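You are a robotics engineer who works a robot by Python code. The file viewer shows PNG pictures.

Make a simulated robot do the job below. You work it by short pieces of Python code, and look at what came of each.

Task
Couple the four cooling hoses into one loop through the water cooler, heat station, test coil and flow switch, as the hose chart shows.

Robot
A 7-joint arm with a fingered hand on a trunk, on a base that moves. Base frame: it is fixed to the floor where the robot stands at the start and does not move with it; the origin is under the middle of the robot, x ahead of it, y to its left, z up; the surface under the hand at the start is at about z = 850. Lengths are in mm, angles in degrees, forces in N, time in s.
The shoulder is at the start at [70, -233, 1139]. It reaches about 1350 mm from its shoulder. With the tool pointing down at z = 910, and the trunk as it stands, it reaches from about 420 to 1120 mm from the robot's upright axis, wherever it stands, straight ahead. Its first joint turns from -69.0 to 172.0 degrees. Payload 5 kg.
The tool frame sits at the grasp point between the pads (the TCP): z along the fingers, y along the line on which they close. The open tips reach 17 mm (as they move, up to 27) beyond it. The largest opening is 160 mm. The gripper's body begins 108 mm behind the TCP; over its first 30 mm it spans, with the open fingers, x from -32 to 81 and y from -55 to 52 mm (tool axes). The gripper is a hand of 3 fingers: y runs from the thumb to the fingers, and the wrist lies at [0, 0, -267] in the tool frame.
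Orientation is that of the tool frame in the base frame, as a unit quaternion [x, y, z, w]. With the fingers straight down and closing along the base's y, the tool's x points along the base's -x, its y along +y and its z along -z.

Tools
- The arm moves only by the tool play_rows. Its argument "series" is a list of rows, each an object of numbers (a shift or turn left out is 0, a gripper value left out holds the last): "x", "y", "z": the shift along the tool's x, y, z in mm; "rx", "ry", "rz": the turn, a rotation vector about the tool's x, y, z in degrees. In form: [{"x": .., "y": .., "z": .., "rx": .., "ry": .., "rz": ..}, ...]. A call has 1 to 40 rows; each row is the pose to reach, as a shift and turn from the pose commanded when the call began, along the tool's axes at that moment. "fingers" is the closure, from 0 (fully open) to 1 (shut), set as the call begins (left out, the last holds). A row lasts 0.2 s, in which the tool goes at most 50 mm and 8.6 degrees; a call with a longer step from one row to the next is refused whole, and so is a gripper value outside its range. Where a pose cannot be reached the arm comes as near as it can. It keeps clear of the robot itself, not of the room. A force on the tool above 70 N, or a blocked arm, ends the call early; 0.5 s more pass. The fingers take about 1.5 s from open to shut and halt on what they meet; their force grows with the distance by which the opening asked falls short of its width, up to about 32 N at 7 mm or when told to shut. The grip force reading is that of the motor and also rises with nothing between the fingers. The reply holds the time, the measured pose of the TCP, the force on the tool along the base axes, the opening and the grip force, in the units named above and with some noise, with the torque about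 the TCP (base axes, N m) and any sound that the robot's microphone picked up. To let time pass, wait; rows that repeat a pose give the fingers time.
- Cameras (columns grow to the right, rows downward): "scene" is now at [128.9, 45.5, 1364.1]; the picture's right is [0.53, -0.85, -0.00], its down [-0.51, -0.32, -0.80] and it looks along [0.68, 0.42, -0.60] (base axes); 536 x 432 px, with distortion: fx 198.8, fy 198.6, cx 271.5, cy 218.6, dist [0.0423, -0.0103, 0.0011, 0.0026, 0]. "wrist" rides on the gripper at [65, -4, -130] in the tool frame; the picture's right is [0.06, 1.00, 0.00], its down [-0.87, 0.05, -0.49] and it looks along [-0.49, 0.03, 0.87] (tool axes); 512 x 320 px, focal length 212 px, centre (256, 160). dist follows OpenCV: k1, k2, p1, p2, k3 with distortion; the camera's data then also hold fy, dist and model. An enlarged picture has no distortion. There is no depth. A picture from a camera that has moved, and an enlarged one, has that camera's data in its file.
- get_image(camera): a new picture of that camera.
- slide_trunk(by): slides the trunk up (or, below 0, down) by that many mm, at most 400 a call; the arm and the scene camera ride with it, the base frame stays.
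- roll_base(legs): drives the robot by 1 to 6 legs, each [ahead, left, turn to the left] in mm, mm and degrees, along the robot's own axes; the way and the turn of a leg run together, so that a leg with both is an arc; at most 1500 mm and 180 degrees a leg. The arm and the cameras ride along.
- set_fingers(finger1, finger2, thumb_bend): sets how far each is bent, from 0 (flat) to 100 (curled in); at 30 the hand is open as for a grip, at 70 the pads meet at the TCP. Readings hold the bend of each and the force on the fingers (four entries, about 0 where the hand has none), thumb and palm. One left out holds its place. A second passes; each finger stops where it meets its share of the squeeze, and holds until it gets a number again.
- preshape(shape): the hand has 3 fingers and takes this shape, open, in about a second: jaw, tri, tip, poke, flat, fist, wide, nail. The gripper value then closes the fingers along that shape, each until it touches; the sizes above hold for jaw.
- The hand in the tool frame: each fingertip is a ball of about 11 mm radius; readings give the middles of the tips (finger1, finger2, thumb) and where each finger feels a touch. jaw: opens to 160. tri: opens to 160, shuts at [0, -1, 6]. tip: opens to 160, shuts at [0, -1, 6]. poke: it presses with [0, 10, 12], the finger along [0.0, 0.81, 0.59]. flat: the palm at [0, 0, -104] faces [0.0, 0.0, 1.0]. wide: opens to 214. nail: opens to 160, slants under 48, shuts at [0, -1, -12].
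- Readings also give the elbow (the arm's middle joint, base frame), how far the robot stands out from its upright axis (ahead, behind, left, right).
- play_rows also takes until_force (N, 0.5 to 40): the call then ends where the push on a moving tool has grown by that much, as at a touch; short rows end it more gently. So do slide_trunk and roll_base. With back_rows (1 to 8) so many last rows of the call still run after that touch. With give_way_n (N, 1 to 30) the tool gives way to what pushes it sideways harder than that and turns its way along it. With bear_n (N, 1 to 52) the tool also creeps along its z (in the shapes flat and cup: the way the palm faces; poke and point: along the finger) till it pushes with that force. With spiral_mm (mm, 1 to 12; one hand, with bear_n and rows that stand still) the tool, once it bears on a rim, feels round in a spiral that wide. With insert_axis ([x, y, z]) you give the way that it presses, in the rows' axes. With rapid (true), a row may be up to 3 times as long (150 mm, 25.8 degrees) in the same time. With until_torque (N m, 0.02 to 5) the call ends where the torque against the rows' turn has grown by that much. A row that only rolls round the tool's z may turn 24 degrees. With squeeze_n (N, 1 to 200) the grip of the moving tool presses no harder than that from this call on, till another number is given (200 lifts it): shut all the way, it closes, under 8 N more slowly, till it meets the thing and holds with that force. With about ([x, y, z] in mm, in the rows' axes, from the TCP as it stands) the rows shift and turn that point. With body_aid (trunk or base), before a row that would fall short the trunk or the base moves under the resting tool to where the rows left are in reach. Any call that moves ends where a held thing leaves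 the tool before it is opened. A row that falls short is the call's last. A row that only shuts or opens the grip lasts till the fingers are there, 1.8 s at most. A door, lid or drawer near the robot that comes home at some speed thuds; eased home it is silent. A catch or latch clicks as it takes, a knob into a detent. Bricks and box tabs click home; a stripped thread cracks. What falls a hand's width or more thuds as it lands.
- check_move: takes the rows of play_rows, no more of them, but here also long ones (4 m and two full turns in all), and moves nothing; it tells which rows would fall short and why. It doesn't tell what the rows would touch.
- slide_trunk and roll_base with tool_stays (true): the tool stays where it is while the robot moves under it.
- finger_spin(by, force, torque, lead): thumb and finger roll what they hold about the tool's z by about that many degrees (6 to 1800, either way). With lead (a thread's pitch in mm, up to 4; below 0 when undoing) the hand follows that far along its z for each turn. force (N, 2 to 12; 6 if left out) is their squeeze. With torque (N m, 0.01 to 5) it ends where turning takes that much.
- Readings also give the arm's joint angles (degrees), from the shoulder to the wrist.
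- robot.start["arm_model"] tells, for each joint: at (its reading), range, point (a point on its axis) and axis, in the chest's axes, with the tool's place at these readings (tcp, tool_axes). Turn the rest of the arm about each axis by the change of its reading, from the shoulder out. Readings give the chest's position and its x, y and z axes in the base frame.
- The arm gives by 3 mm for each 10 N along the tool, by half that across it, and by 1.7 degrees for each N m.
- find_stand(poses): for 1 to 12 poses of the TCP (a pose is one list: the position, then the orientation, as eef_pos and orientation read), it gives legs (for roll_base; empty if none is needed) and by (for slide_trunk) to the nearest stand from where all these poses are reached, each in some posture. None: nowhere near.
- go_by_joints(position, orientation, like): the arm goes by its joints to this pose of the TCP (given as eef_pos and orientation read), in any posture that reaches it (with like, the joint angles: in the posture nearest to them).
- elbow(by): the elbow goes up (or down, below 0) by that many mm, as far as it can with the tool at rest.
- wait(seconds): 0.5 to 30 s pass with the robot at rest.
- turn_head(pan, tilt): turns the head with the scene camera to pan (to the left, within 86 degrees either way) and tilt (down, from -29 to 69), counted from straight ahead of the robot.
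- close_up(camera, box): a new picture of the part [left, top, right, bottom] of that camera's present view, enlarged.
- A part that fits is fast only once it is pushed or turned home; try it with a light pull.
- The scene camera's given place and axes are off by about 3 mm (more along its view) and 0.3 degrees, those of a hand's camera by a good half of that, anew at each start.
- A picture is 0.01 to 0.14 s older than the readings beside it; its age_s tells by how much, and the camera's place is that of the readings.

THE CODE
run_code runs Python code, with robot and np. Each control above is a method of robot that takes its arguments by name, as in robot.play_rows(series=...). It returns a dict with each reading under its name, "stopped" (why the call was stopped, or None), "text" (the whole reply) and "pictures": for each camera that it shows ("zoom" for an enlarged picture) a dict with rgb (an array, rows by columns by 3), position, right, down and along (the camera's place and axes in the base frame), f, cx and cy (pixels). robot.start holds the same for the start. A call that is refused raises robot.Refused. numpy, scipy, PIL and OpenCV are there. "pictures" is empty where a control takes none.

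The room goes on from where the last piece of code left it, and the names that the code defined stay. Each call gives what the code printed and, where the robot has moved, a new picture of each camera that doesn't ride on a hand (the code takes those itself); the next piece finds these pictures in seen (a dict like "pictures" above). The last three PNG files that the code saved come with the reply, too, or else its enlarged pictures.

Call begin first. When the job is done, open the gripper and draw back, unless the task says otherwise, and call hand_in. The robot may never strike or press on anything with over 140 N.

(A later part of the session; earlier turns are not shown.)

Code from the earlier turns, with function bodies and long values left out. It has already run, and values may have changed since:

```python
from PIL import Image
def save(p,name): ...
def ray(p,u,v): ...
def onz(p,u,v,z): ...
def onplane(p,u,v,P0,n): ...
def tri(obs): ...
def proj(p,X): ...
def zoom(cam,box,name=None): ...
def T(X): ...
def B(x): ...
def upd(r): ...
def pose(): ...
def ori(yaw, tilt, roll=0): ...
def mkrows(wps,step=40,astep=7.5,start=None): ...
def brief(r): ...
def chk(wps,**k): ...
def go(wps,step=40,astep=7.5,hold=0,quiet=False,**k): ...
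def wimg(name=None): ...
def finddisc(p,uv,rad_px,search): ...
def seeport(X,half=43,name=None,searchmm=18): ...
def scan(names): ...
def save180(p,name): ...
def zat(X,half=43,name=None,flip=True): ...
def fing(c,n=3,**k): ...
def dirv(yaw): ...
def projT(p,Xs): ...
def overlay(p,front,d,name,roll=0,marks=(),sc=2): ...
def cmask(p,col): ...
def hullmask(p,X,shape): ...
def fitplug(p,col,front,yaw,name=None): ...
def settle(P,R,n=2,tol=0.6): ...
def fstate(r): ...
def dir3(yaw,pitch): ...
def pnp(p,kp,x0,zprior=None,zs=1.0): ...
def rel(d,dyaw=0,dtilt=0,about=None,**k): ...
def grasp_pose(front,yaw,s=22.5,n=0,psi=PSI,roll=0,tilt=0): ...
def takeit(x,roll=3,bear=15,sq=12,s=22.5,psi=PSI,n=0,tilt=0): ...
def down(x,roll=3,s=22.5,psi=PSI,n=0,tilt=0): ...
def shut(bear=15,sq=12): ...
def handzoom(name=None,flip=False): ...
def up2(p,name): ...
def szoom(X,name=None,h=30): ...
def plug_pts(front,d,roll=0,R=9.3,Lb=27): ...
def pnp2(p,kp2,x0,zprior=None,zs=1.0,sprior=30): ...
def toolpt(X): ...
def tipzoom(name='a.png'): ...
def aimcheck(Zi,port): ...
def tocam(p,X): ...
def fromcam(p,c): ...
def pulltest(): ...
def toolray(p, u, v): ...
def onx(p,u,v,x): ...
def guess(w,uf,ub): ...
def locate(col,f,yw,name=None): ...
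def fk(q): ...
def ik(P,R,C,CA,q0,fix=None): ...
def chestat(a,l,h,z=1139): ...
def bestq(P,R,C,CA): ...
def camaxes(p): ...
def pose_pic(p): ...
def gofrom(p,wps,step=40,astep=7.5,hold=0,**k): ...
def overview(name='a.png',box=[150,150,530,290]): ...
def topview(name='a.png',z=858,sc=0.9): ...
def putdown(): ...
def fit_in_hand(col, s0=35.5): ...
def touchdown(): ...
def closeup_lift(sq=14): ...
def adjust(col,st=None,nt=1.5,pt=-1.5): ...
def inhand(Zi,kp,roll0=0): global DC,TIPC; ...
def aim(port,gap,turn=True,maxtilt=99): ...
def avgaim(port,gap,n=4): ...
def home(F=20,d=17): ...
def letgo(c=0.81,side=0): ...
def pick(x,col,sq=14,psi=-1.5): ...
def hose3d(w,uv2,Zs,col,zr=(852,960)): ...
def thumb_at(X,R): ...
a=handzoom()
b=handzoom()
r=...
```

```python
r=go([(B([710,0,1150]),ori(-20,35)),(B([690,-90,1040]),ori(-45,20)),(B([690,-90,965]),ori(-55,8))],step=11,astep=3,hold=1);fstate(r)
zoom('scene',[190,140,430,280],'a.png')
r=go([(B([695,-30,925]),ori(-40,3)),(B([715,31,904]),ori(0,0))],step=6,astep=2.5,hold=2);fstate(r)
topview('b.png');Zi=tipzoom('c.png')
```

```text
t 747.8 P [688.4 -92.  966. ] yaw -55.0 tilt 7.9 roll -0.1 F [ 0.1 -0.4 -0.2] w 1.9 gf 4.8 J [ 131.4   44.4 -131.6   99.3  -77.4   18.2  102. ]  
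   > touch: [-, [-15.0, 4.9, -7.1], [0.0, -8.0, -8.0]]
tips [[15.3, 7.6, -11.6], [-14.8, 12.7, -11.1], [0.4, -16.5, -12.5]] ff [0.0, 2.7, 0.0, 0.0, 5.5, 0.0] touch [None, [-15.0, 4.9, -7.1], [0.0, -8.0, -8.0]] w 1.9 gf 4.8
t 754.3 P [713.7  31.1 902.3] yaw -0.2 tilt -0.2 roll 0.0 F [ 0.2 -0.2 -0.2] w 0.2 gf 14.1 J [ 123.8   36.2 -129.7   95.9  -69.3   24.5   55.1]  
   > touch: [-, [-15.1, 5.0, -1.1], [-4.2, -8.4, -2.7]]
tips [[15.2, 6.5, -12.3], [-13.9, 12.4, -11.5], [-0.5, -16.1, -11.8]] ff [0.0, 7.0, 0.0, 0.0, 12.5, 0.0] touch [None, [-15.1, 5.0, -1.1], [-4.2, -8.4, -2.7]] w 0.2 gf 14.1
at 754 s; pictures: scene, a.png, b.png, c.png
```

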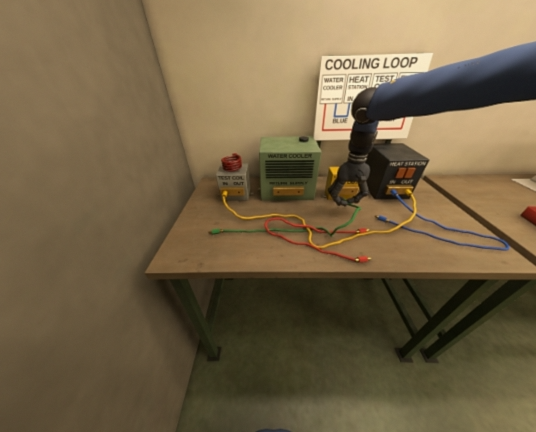

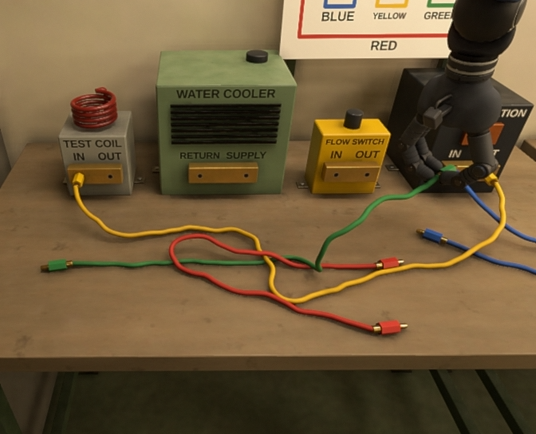

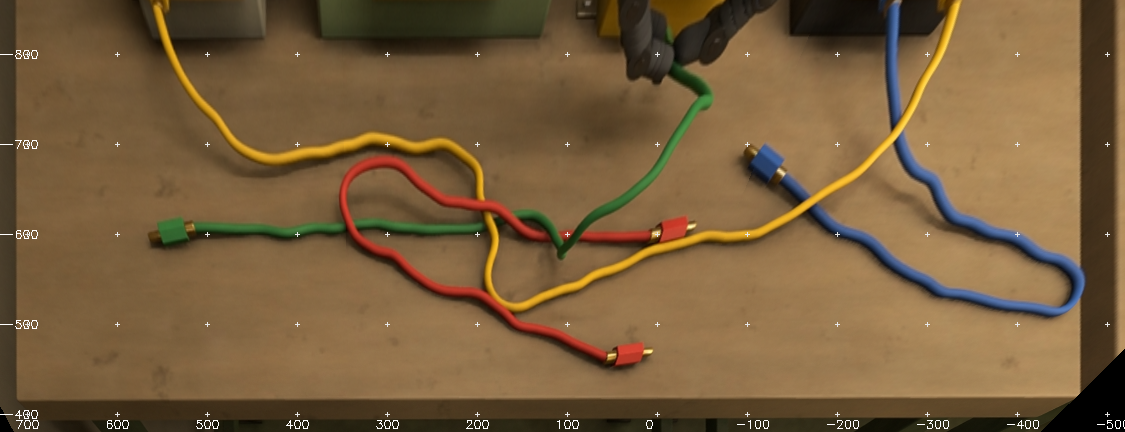

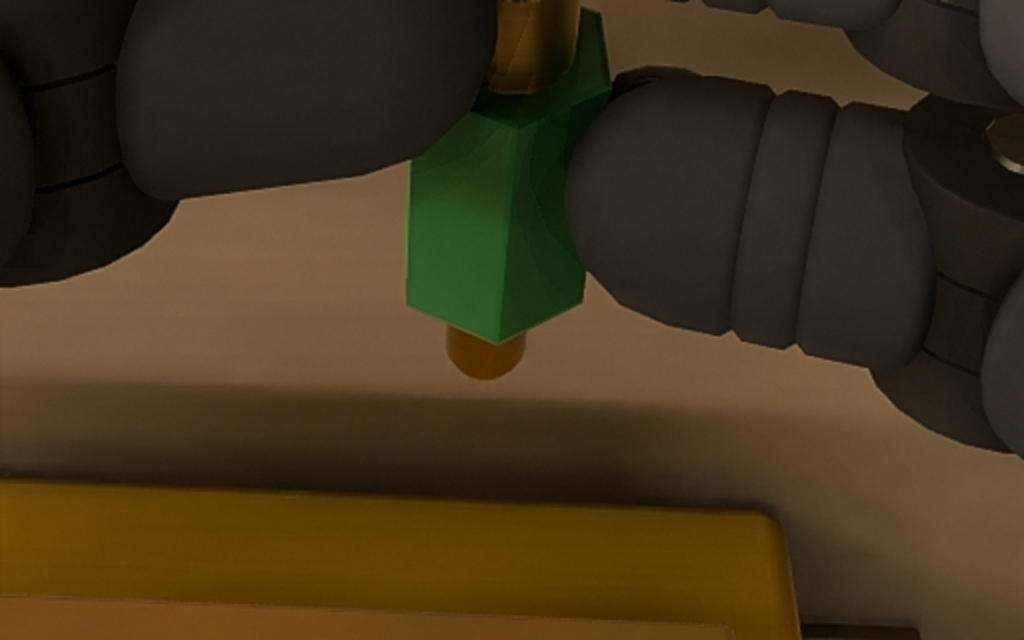

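```python
r=go([(B([705,20,880]),ori(-12,0)),(B([692,-8,878]),ori(-45,0))],step=4,astep=2.5,hold=1,until_force=4);fstate(r)
r=rel([0,0,-28],step=1.5,until_force=2.5)
r=fing(0.93,3,squeeze_n=5);r=fing(0.80,4,squeeze_n=5)
r=rel([0,0,80],step=10,hold=2,until_force=4)
w=wimg();up2(w,'a.png');topview('b.png')
```

```text
t 758.9 P [692.7  -8.6 879.7] yaw -44.9 tilt -0.1 roll 0.1 F [ 0.9 -0.1  0.7] w 0.2 gf 13.5 J [ 120.3   42.3 -125.2   98.3  -73.2   19.5   97.1]  
   > touch: [-, [-15.1, 5.4, -1.3], [-3.5, -9.0, -2.8]]
tips [[15.0, 5.0, -11.8], [-13.9, 12.4, -11.5], [-0.5, -16.1, -11.8]] ff [0.0, 7.1, 0.1, 0.1, 12.5, 0.1] touch [None, [-15.1, 5.4, -1.3], [-3.5, -9.0, -2.8]] w 0.2 gf 13.5
t 762.1 P [692.   -7.1 862.9] yaw -44.9 tilt -0.1 roll 0.1 F [-0.2 -1.  -0.1] w 0.2 gf 14.0 J [ 119.9   42.1 -126.2   98.5  -71.7   18.9   97.5] STOP stopped in row 14: the force on the tool changed by as much as was asked; the commanded pose now lies on the row's line, as far along as the tool got
   > touch: [-, [-15.6, 4.7, -2.7], [-3.7, -8.9, -1.9]]
t 769.0 P [694.6  -8.2 943.1] yaw -44.9 tilt -0.0 roll 0.1 F [-0.4 -0.7 -0.4] w 31.9 gf 0.0 J [ 125.1   41.5 -124.9   97.1  -76.8   23.7   95.4]
at 769 s; pictures: scene, a.png, b.png
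```

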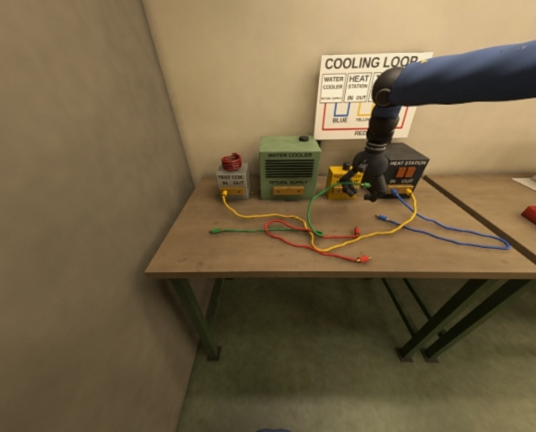

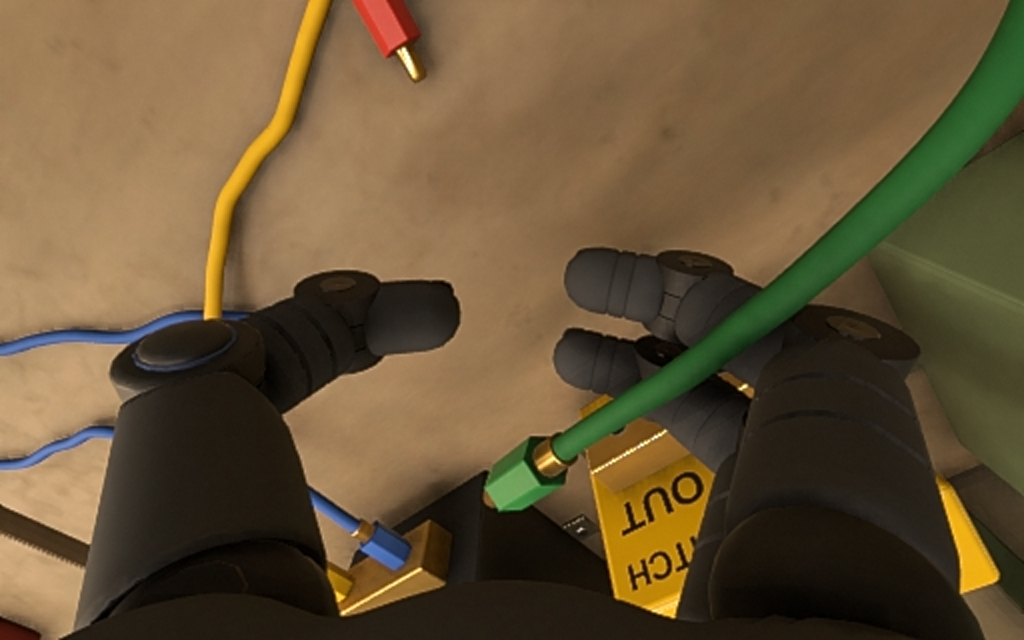

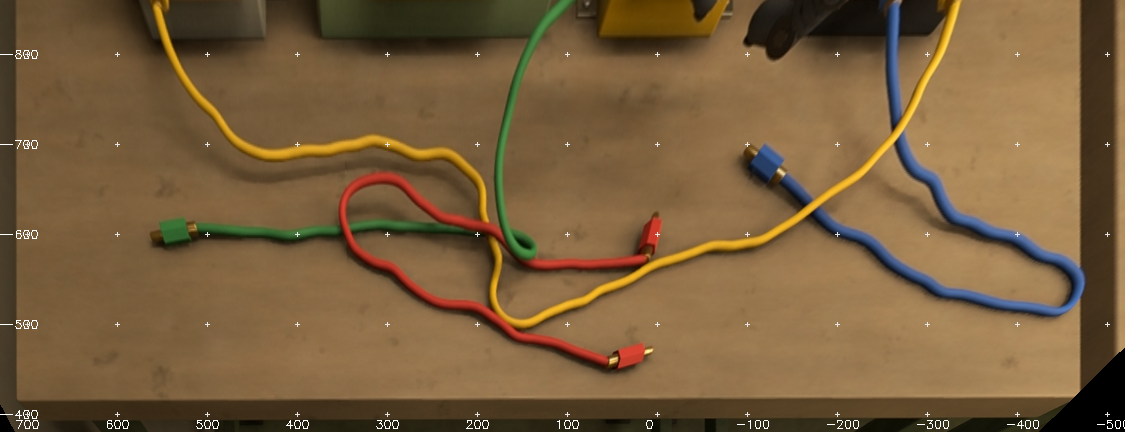

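```python
r=fing(0.97,5,squeeze_n=5)
ims=[wimg()['rgb']]
r=go([(B([700,60,955]),ori(-20,0)),(B([700,170,965]),ori(10,0))],step=8,astep=2.5,hold=1,until_force=5);ims.append(wimg()['rgb'])
zoom('scene',[190,140,430,280],'b.png')
Image.fromarray(np.hstack(ims)).save('a.png')
```

```text
t 778.7 P [698.9 169.9 964.8] yaw 10.0 tilt -0.2 roll -0.4 F [-0.2  0.1  0. ] w 5.0 gf 0.0 J [ 125.7   26.9 -123.4   97.   -71.2   28.9   55.7]
at 779 s; pictures: scene, b.png, a.png
```

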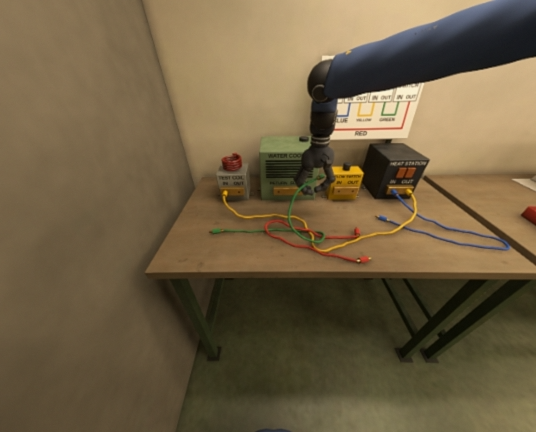

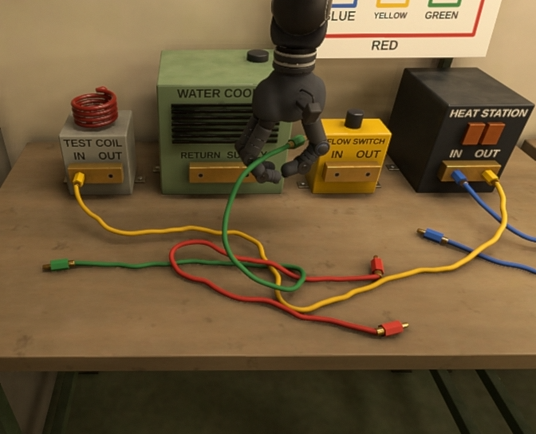

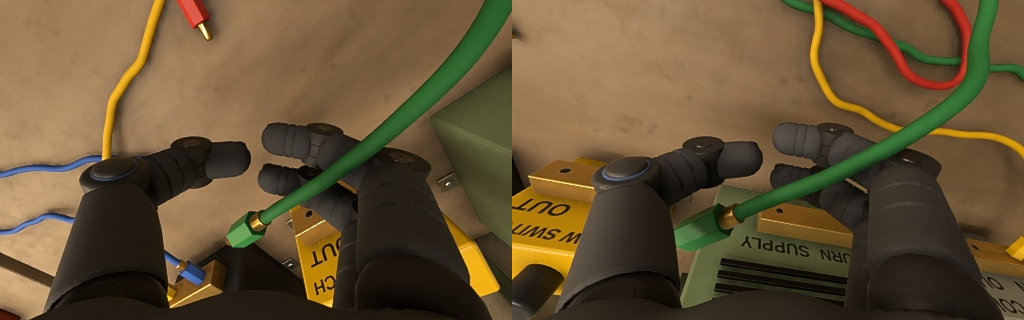

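```python
ims=[]
r=go([(B([680,300,960]),ori(15,0)),(B([625,400,935]),ori(45,0))],step=8,astep=2.5,hold=1,until_force=5);ims.append(wimg()['rgb'])
zoom('scene',[160,140,400,280],'b.png')
r=go([(B([560,450,905]),ori(70,0)),(B([520,470,875]),ori(90,0))],step=8,astep=2.5,hold=1,until_force=5);ims.append(wimg()['rgb'])
zoom('scene',[160,140,400,280],'c.png')
Image.fromarray(np.hstack(ims)).save('a.png')
```

```text
t 789.7 P [624.9 401.3 936.4] yaw 45.2 tilt 0.1 roll -0.2 F [ 0.6  0.1 -0.1] w 5.1 gf 0.0 J [ 123.4   10.8 -116.9  100.3  -64.6   28.2   43.1]  
t 795.9 P [519.3 468.9 873.9] yaw 89.8 tilt 0.3 roll 0.2 F [-0.7 -0.4 -1.2] w 5.0 gf 0.0 J [ 122.9    4.7 -116.8  110.2  -56.4   22.9   14.9]
at 796 s; pictures: scene, b.png, c.png, a.png
```

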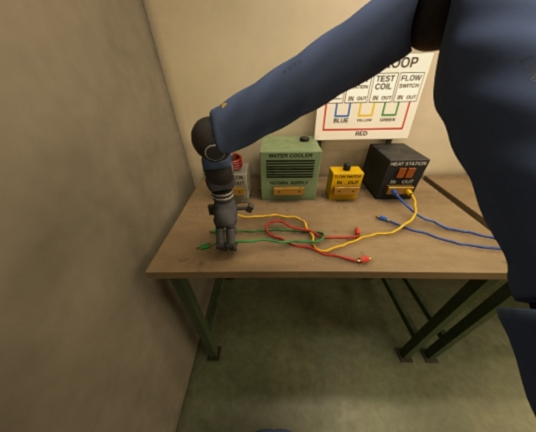

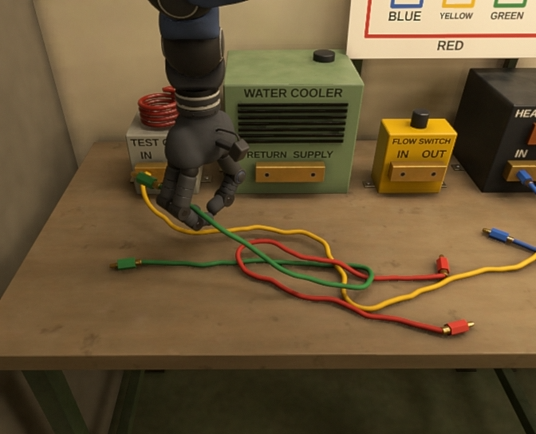

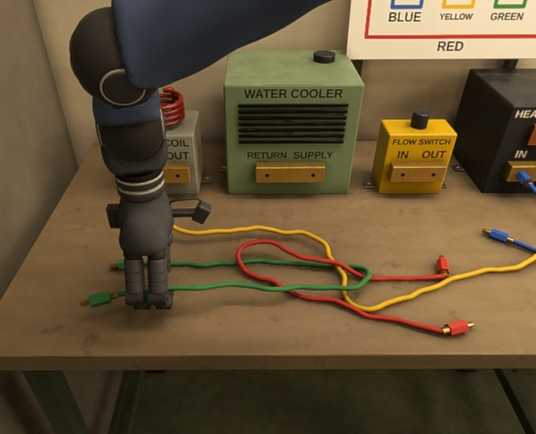

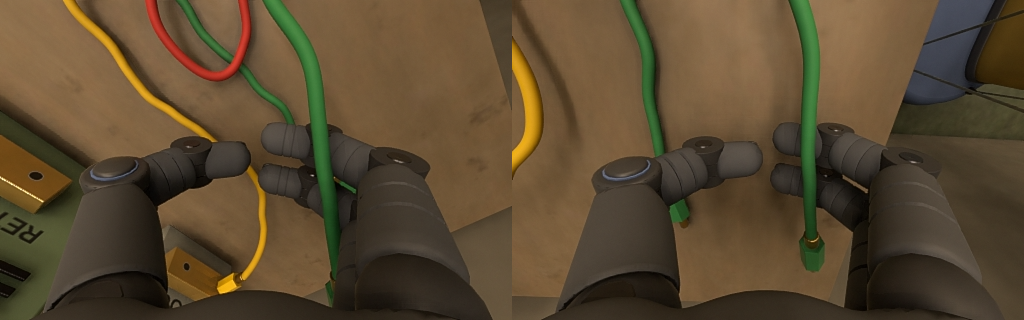

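```python
r=go([(B([525,470,853]),ori(90,0))],step=4,hold=1,until_force=4)
r=fing(0.72,5,squeeze_n=5)
r=rel([-8,0,0],step=3,hold=1)
ims=[wimg()['rgb']]
r=rel([0,0,70],step=8,hold=1,until_force=4);ims.append(wimg()['rgb'])
Image.fromarray(np.hstack(ims)).save('a.png')
```

```text
t 797.6 P [524.7 470.2 852.7] yaw 90.2 tilt -0.1 roll -0.3 F [ 0.1 -0.6 -0.5] w 5.1 gf 0.0 J [ 121.9    3.8 -118.3  109.5  -55.7   21.5   14.2]  
t 800.7 P [516.5 470.  853. ] yaw 90.2 tilt -0.1 roll -0.3 F [ 0.4 -0.4 -0.6] w 46.8 gf 0.0 J [ 121.9    3.8 -117.9  110.5  -55.7   21.    15.1]  
t 804.2 P [517.7 468.9 923.9] yaw 90.3 tilt -0.1 roll -0.3 F [ 0.4 -0.4 -0.6] w 47.2 gf 0.0 J [ 126.6    5.3 -115.   109.9  -57.9   26.9   14.1]
at 804 s; pictures: scene, a.png
```

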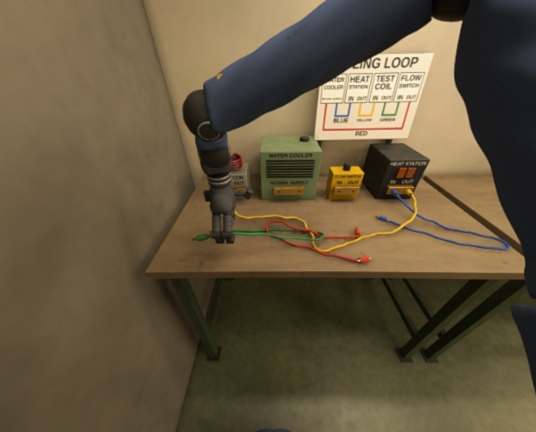

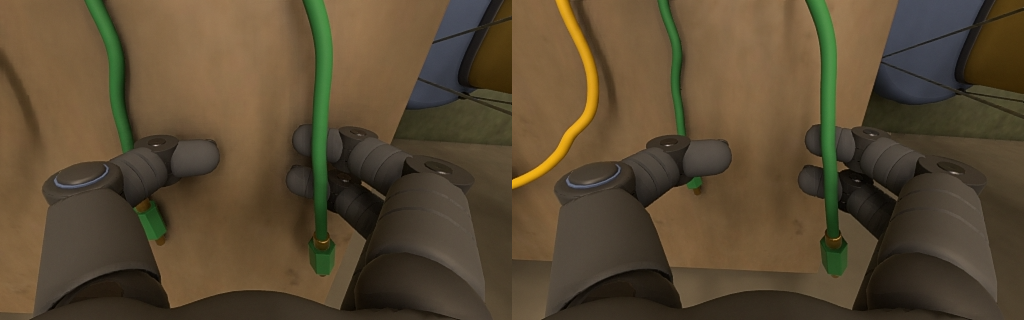

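```python
r=go([(B([560,470,905]),ori(90,0,15))],step=6,hold=1)
r=fing(0.5,5,squeeze_n=5);fstate(r)
ims=[wimg()['rgb']]
r=go([(B([570,470,897]),ori(90,0,30))],step=6,astep=3,hold=2,until_force=4);ims.append(wimg()['rgb'])
Image.fromarray(np.hstack(ims)).save('a.png');zoom('scene',[160,170,320,280],'b.png');
```

```text
t 806.6 P [559.  471.8 903.7] yaw 90.1 tilt 0.3 roll 15.2 F [ 0.8 -0.1 -0.3] w 46.8 gf 0.1 J [ 121.7    3.1 -119.7   95.6  -58.6   43.8    2.5]  
tips [[15.1, 51.9, 7.3], [-15.0, 50.6, 6.6], [0.2, -51.6, 5.3]] ff [0.1, 0.0, 0.0, 0.0, 0.1, 0.0] touch None w 80.3 gf 0.0
t 810.9 P [570.7 470.4 897.3] yaw 90.0 tilt 0.1 roll 30.0 F [0.1 0.9 1.6] w 80.0 gf 0.1 J [ 118.6   -1.3 -125.3   83.8  -61.7   61.6   -7.9]
at 811 s; pictures: scene, a.png, b.png
```

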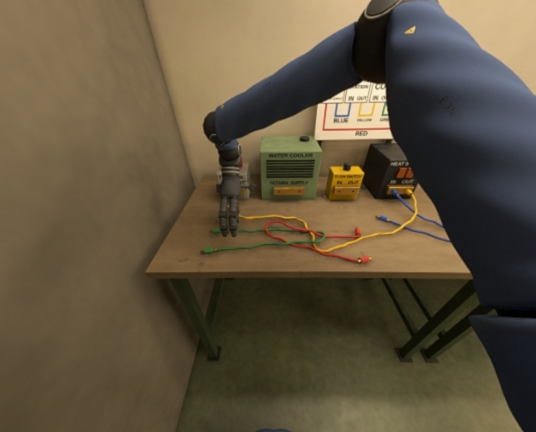

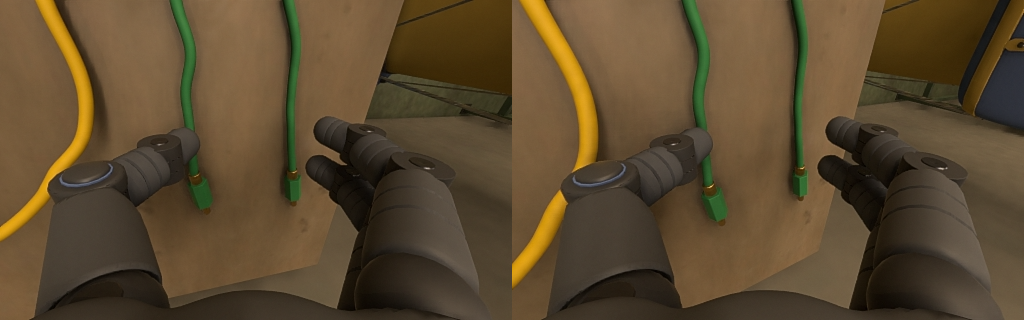

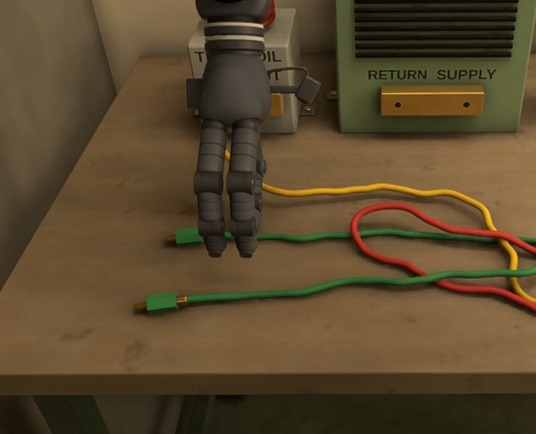

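```python
r=go([(B([560,450,990]),ori(80,0,5)),(B([560,200,1000]),ori(20,0)),(B([540,30,970]),ori(-40,0))],hold=2)
w=wimg();up2(w,'a.png')
zat([590,5,858],55,'c.png',False)
r=go([(B([560,-200,1050]),ori(-40,0))],hold=1)
topview('b.png')
```

```text
t 815.6 P [534.8  32.5 970.1] yaw -40.2 tilt 0.2 roll -0.2 F [-0.2 -0.2 -0.7] w 80.4 gf 0.1 J [ 135.5   47.1 -125.8  121.   -75.2   24.7  107.8]  
t 817.7 P [ 563.  -201.7 1050.1] yaw -40.1 tilt 0.0 roll 0.0 F [ 0.3 -0.1 -0.8] w 80.4 gf 0.0 J [ 151.7   55.1 -144.4  103.9  -84.3   29.6   74.5]
at 818 s; pictures: scene, a.png, c.png, b.png
```

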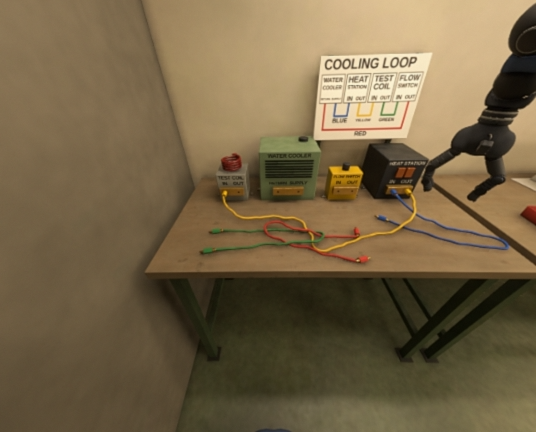

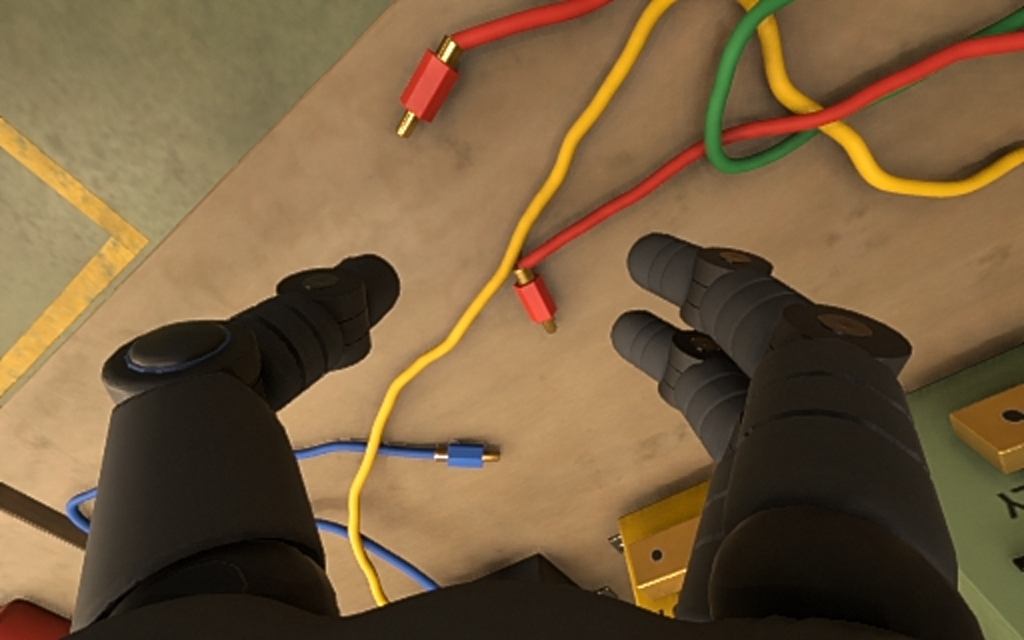

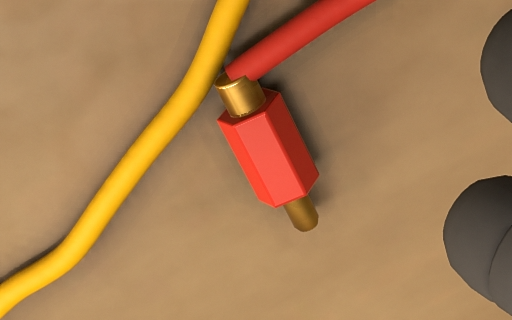

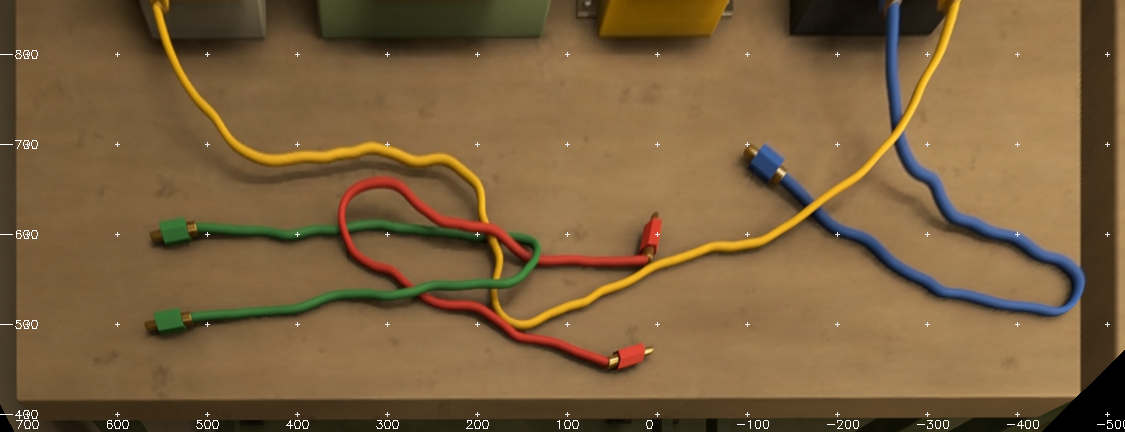

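```python
print(pose())
topview('top.png')
```

```text
(array([ 597.9,   13.5, 1050.1]), array([[-0.9,  0.3,  0. ],
       [ 0.3,  0.9,  0. ],
       [ 0. ,  0. , -1. ]]))
at 818 s; pictures: top.png
```

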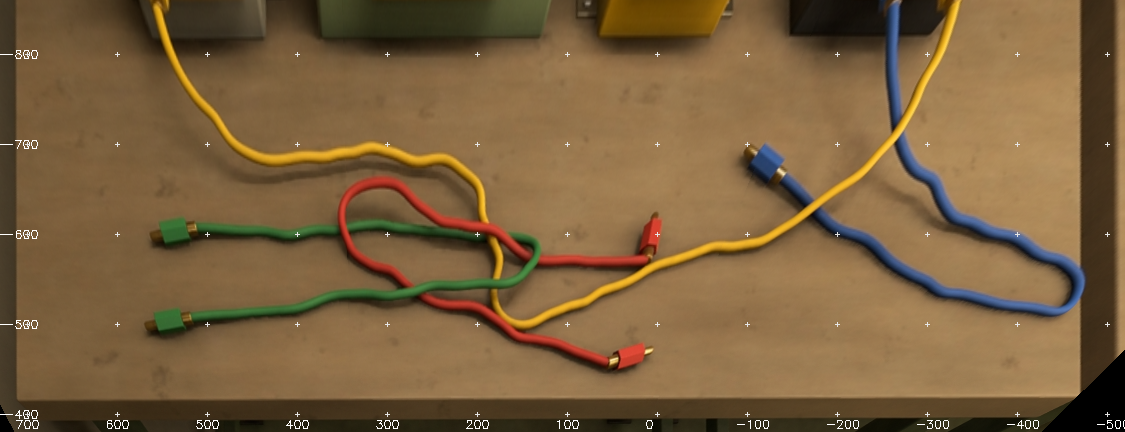

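```python
wps=[(B([560,10,1000]),ori(-12,0)),(B([560,10,940]),ori(-12,0))]
r=go(wps,step=35,hold=2)
w=wimg();up2(w,'a.png')
x=locate('red',(605,2),-12,'b.png')
szoom(np.array([590,20,860]),'c.png',120)
```

```text
t 820.0 P [558.9  10.  942.8] yaw -11.8 tilt 0.2 roll -0.0 F [-0.5  0.9 -0.1] w 80.4 gf 0.1 J [ 136.2   46.2 -132.6  118.4  -70.2   23.    76.3]  
red [601.2   8.5 -10.9]
at 820 s; pictures: scene, a.png, b.png, c.png
```

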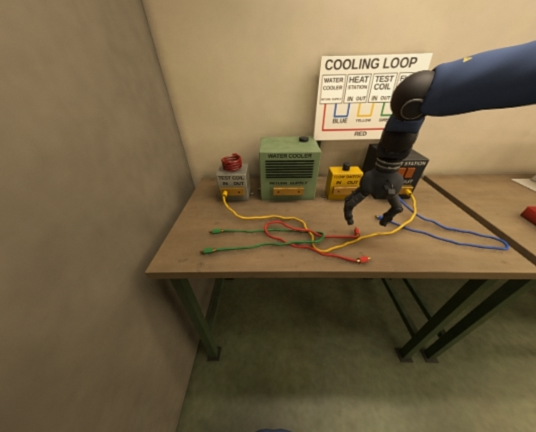

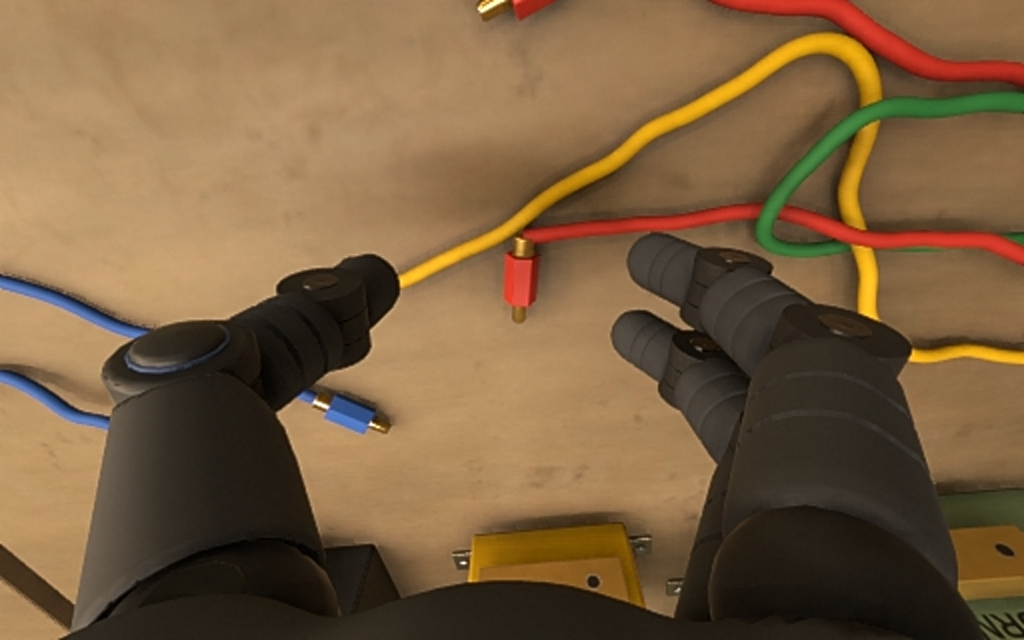

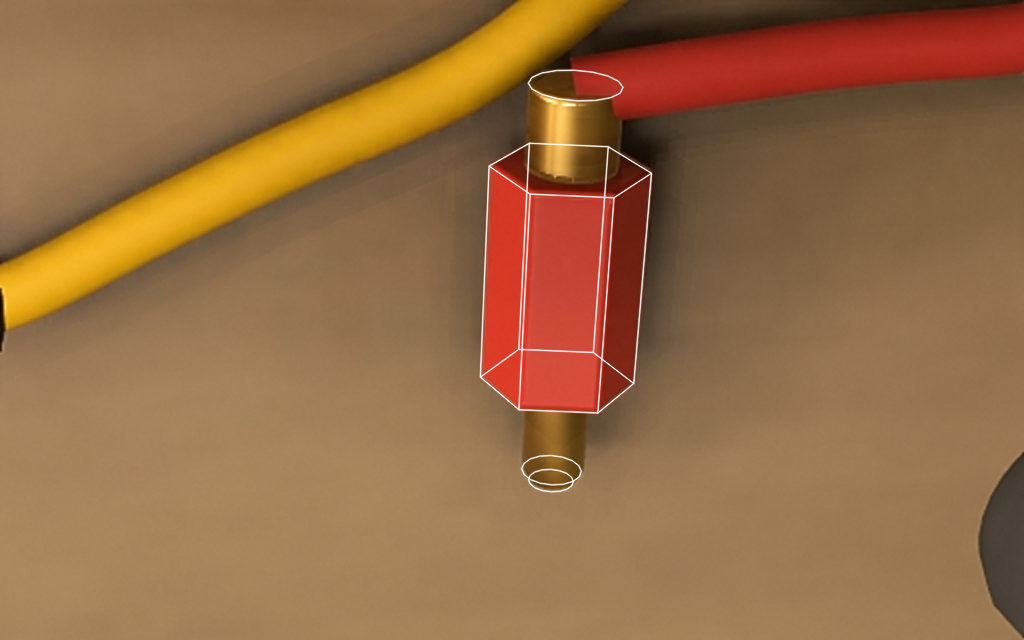

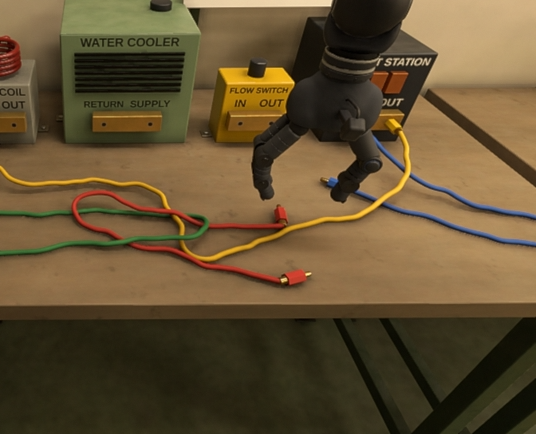

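```python
r=fing(0.875,5,squeeze_n=5);brief(r);print(r['fingertips'])
G=np.array([x[0],x[1],0])-dirv(x[2])*8
RG=ori(x[2],0)
p=wimg()
r=gofrom(p,[(B(G+[0,0,900]),RG),(B(G+[0,0,875]),RG)],step=10,hold=2,until_force=4)
w=wimg();up2(w,'a.png')
```

```text
t 822.4 P [559.5   9.  942.8] yaw -11.8 tilt 0.2 roll 0.1 F [ 0.6 -0.6  0. ] w 20.4 gf 0.2 J [ 136.2   46.3 -132.6  118.3  -70.2   23.    76.3]  
[[14.8, 21.1, -11.6], [-15.3, 20.6, -11.8], [-0.1, -22.0, -13.8]]
t 826.1 P [592.   10.5 872.7] yaw -10.9 tilt -0.1 roll -0.2 F [ 0.1 -0.6 -0.8] w 20.4 gf 0.1 J [ 127.    45.8 -130.1  114.3  -69.4   17.7   73.7]
at 826 s; pictures: scene, a.png
```

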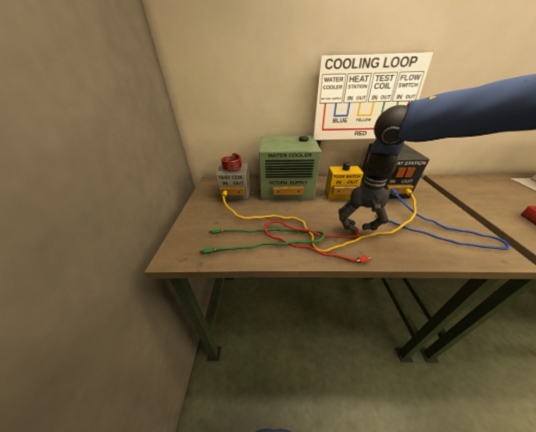

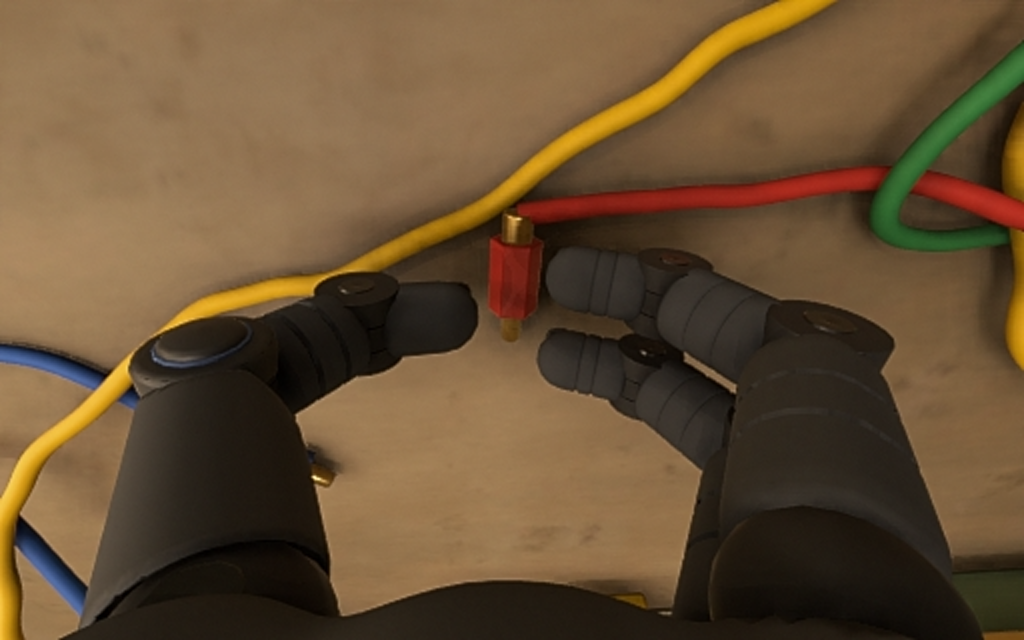

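```python
r=fing(0.81,5,squeeze_n=5);brief(r)
r=rel(dirv(x[2])*-3+np.array([0,0,-19]),step=4,hold=2,until_force=3)
w=wimg();up2(w,'a.png')
r=upd(robot.play_rows(series=[dict(z=0)]*8,fingers=1.0,squeeze_n=5));fstate(r);brief(r)
w=wimg();up2(w,'b.png')
```

```text
t 827.7 P [592.1  10.4 872.8] yaw -10.9 tilt -0.1 roll -0.2 F [-0.  -0.1  0.1] w 27.6 gf 0.1 J [ 127.    45.8 -130.1  114.3  -69.4   17.7   73.7]  
t 829.3 P [589.1  11.2 852.5] yaw -10.9 tilt -0.1 roll -0.2 F [0.4 0.1 0. ] w 27.6 gf 0.1 J [ 125.4   46.  -130.2  114.7  -68.6   15.9   74.1]  
tips [[15.1, 14.0, -10.4], [-15.1, 13.3, -12.0], [0.6, -17.4, -13.0]] ff [2.5, 1.7, 0.0, 0.1, 3.9, 0.0] touch [[14.4, 6.8, -6.1], [-11.7, 7.4, -7.7], [0.0, -9.1, -8.2]] w 9.8 gf 3.8
t 831.7 P [589.3  11.3 852.9] yaw -10.9 tilt -0.1 roll -0.2 F [-0.3  0.7  0.5] w 9.8 gf 3.8 J [ 125.4   46.  -130.2  114.7  -68.6   16.    74.1]  
   > touch: [[14.4, 6.8, -6.1], [-11.7, 7.4, -7.7], [0.0, -9.1, -8.2]]
at 832 s; pictures: scene, a.png, b.png
```

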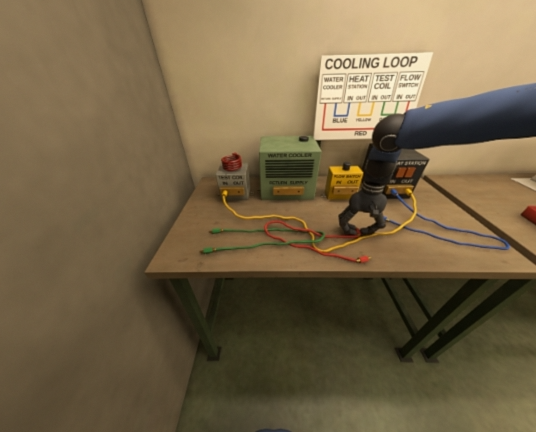

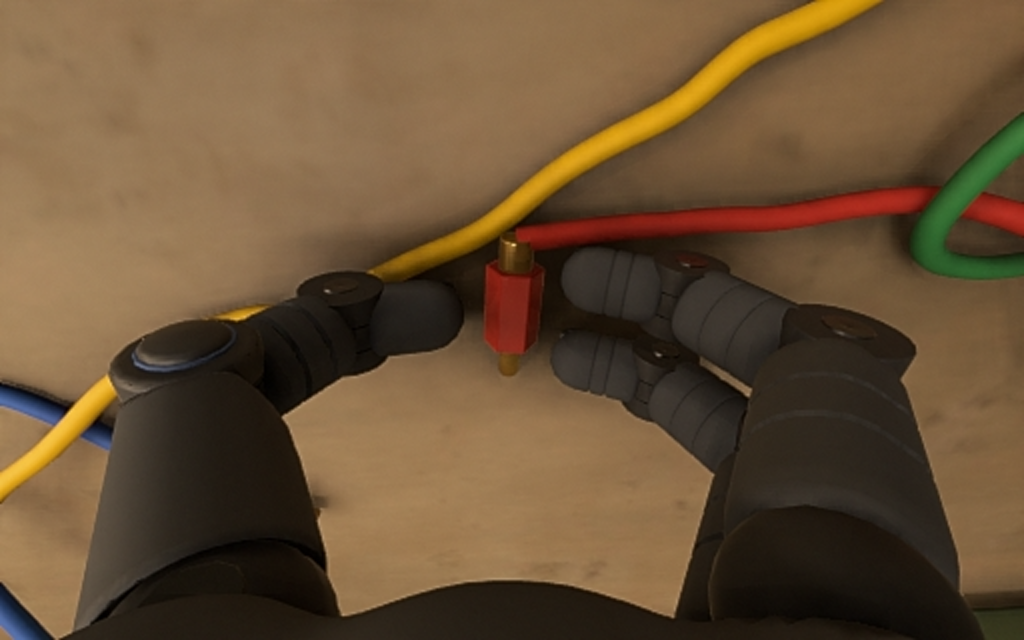

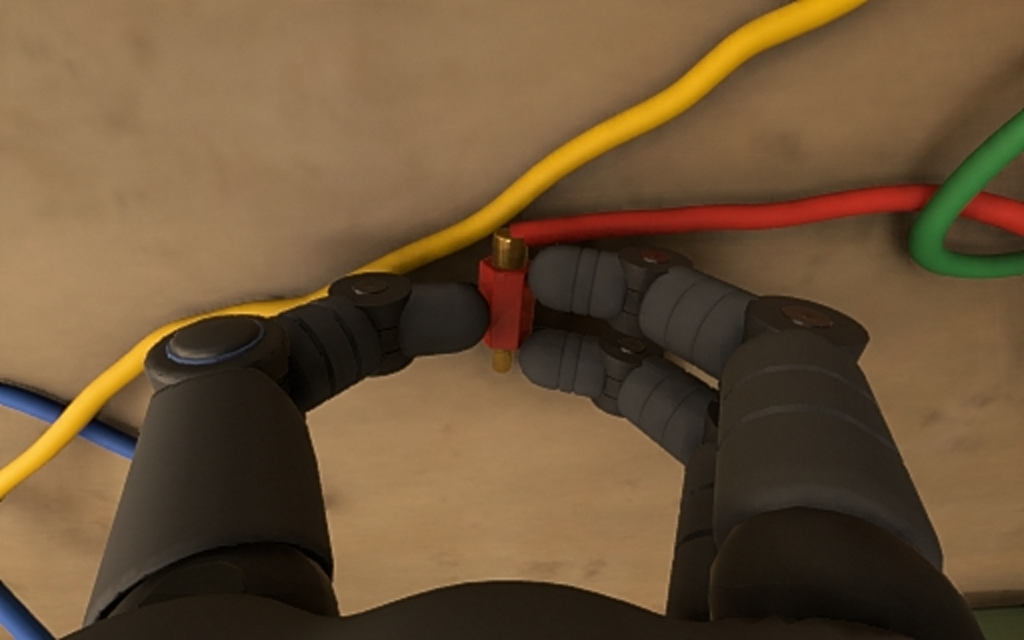

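```python
r=rel([40,0,2],dyaw=-10,step=4,astep=2,until_force=4);fstate(r)
r=rel([35,5,0],dyaw=-22,step=4,astep=2,hold=1,until_force=4);fstate(r)
w=wimg();up2(w,'a.png')
```

```text
t 834.8 P [629.2   9.7 855.2] yaw -20.7 tilt -0.5 roll 0.0 F [ 0.2 -0.2 -0.9] w 9.3 gf 4.9 J [ 123.6   43.9 -129.5  108.8  -68.7   17.7   80.7]  
   > touch: [[14.8, 5.7, -7.0], [-11.9, 7.0, -3.9], [2.1, -9.0, -5.8]]
tips [[15.6, 13.8, -12.2], [-15.1, 13.3, -12.0], [0.6, -17.4, -13.0]] ff [1.4, 2.4, 0.1, 0.0, 3.9, 0.0] touch [[14.8, 5.7, -7.0], [-11.9, 7.0, -3.9], [2.1, -9.0, -5.8]] w 9.3 gf 4.9
t 837.4 P [664.8  15.3 855.4] yaw -42.9 tilt -0.1 roll -0.1 F [ 0.1  0.2 -0.6] w 9.3 gf 4.8 J [ 121.1   41.9 -127.2  103.6  -70.1   18.2  100.4]  
   > touch: [[15.0, 5.7, -7.2], [-11.1, 7.4, -4.2], [1.6, -9.4, -5.8]]
tips [[15.6, 13.8, -12.2], [-15.1, 13.3, -12.0], [0.6, -17.4, -13.0]] ff [1.3, 2.3, 0.0, 0.1, 4.2, 0.0] touch [[15.0, 5.7, -7.2], [-11.1, 7.4, -4.2], [1.6, -9.4, -5.8]] w 9.3 gf 4.8
at 838 s; pictures: scene, a.png
```

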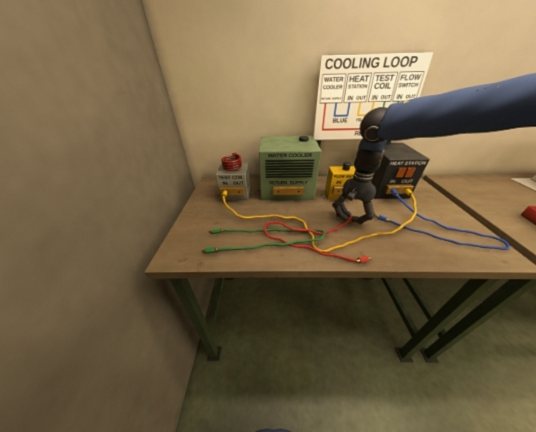

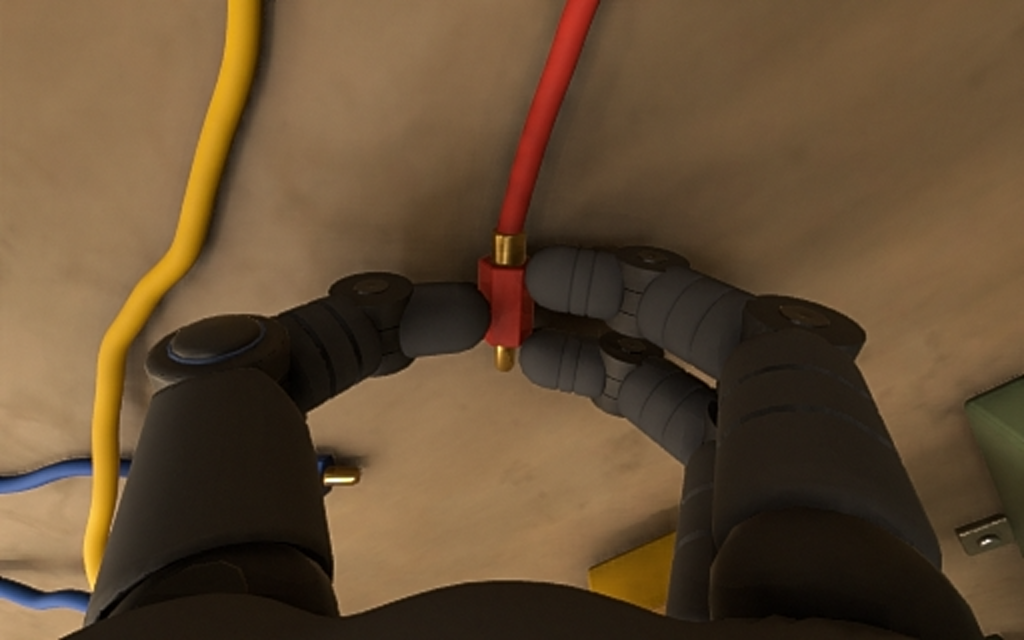

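```python
r=rel([0,0,-2.5],step=1.5,until_force=2.5)
r=fing(0.81,5,squeeze_n=5)
r=rel(dirv(-43)*-22+np.array([0,0,65]),step=12,hold=2)
w=wimg();up2(w,'a.png')
x=locate('red',(672,8),-43,'b.png')
topview('c.png')
```

```text
t 838.2 P [664.5  14.6 854.7] yaw -42.9 tilt -0.1 roll -0.1 F [ 0.3 -0.1  1.4] w 9.3 gf 4.9 J [ 120.9   41.9 -127.2  103.5  -70.    18.   100.4]  
   > touch: [[15.4, 5.7, -8.0], [-10.6, 7.4, -4.1], [0.8, -9.1, -6.4]]
t 842.1 P [647.3  29.8 919. ] yaw -42.9 tilt -0.1 roll -0.1 F [-0.1 -1.2  0.3] w 28.8 gf 0.1 J [ 125.9   41.7 -125.7  105.8  -73.3   22.   102.1]  
red [713.3 -53.3 -24.3]
at 842 s; pictures: scene, a.png, b.png, c.png
```

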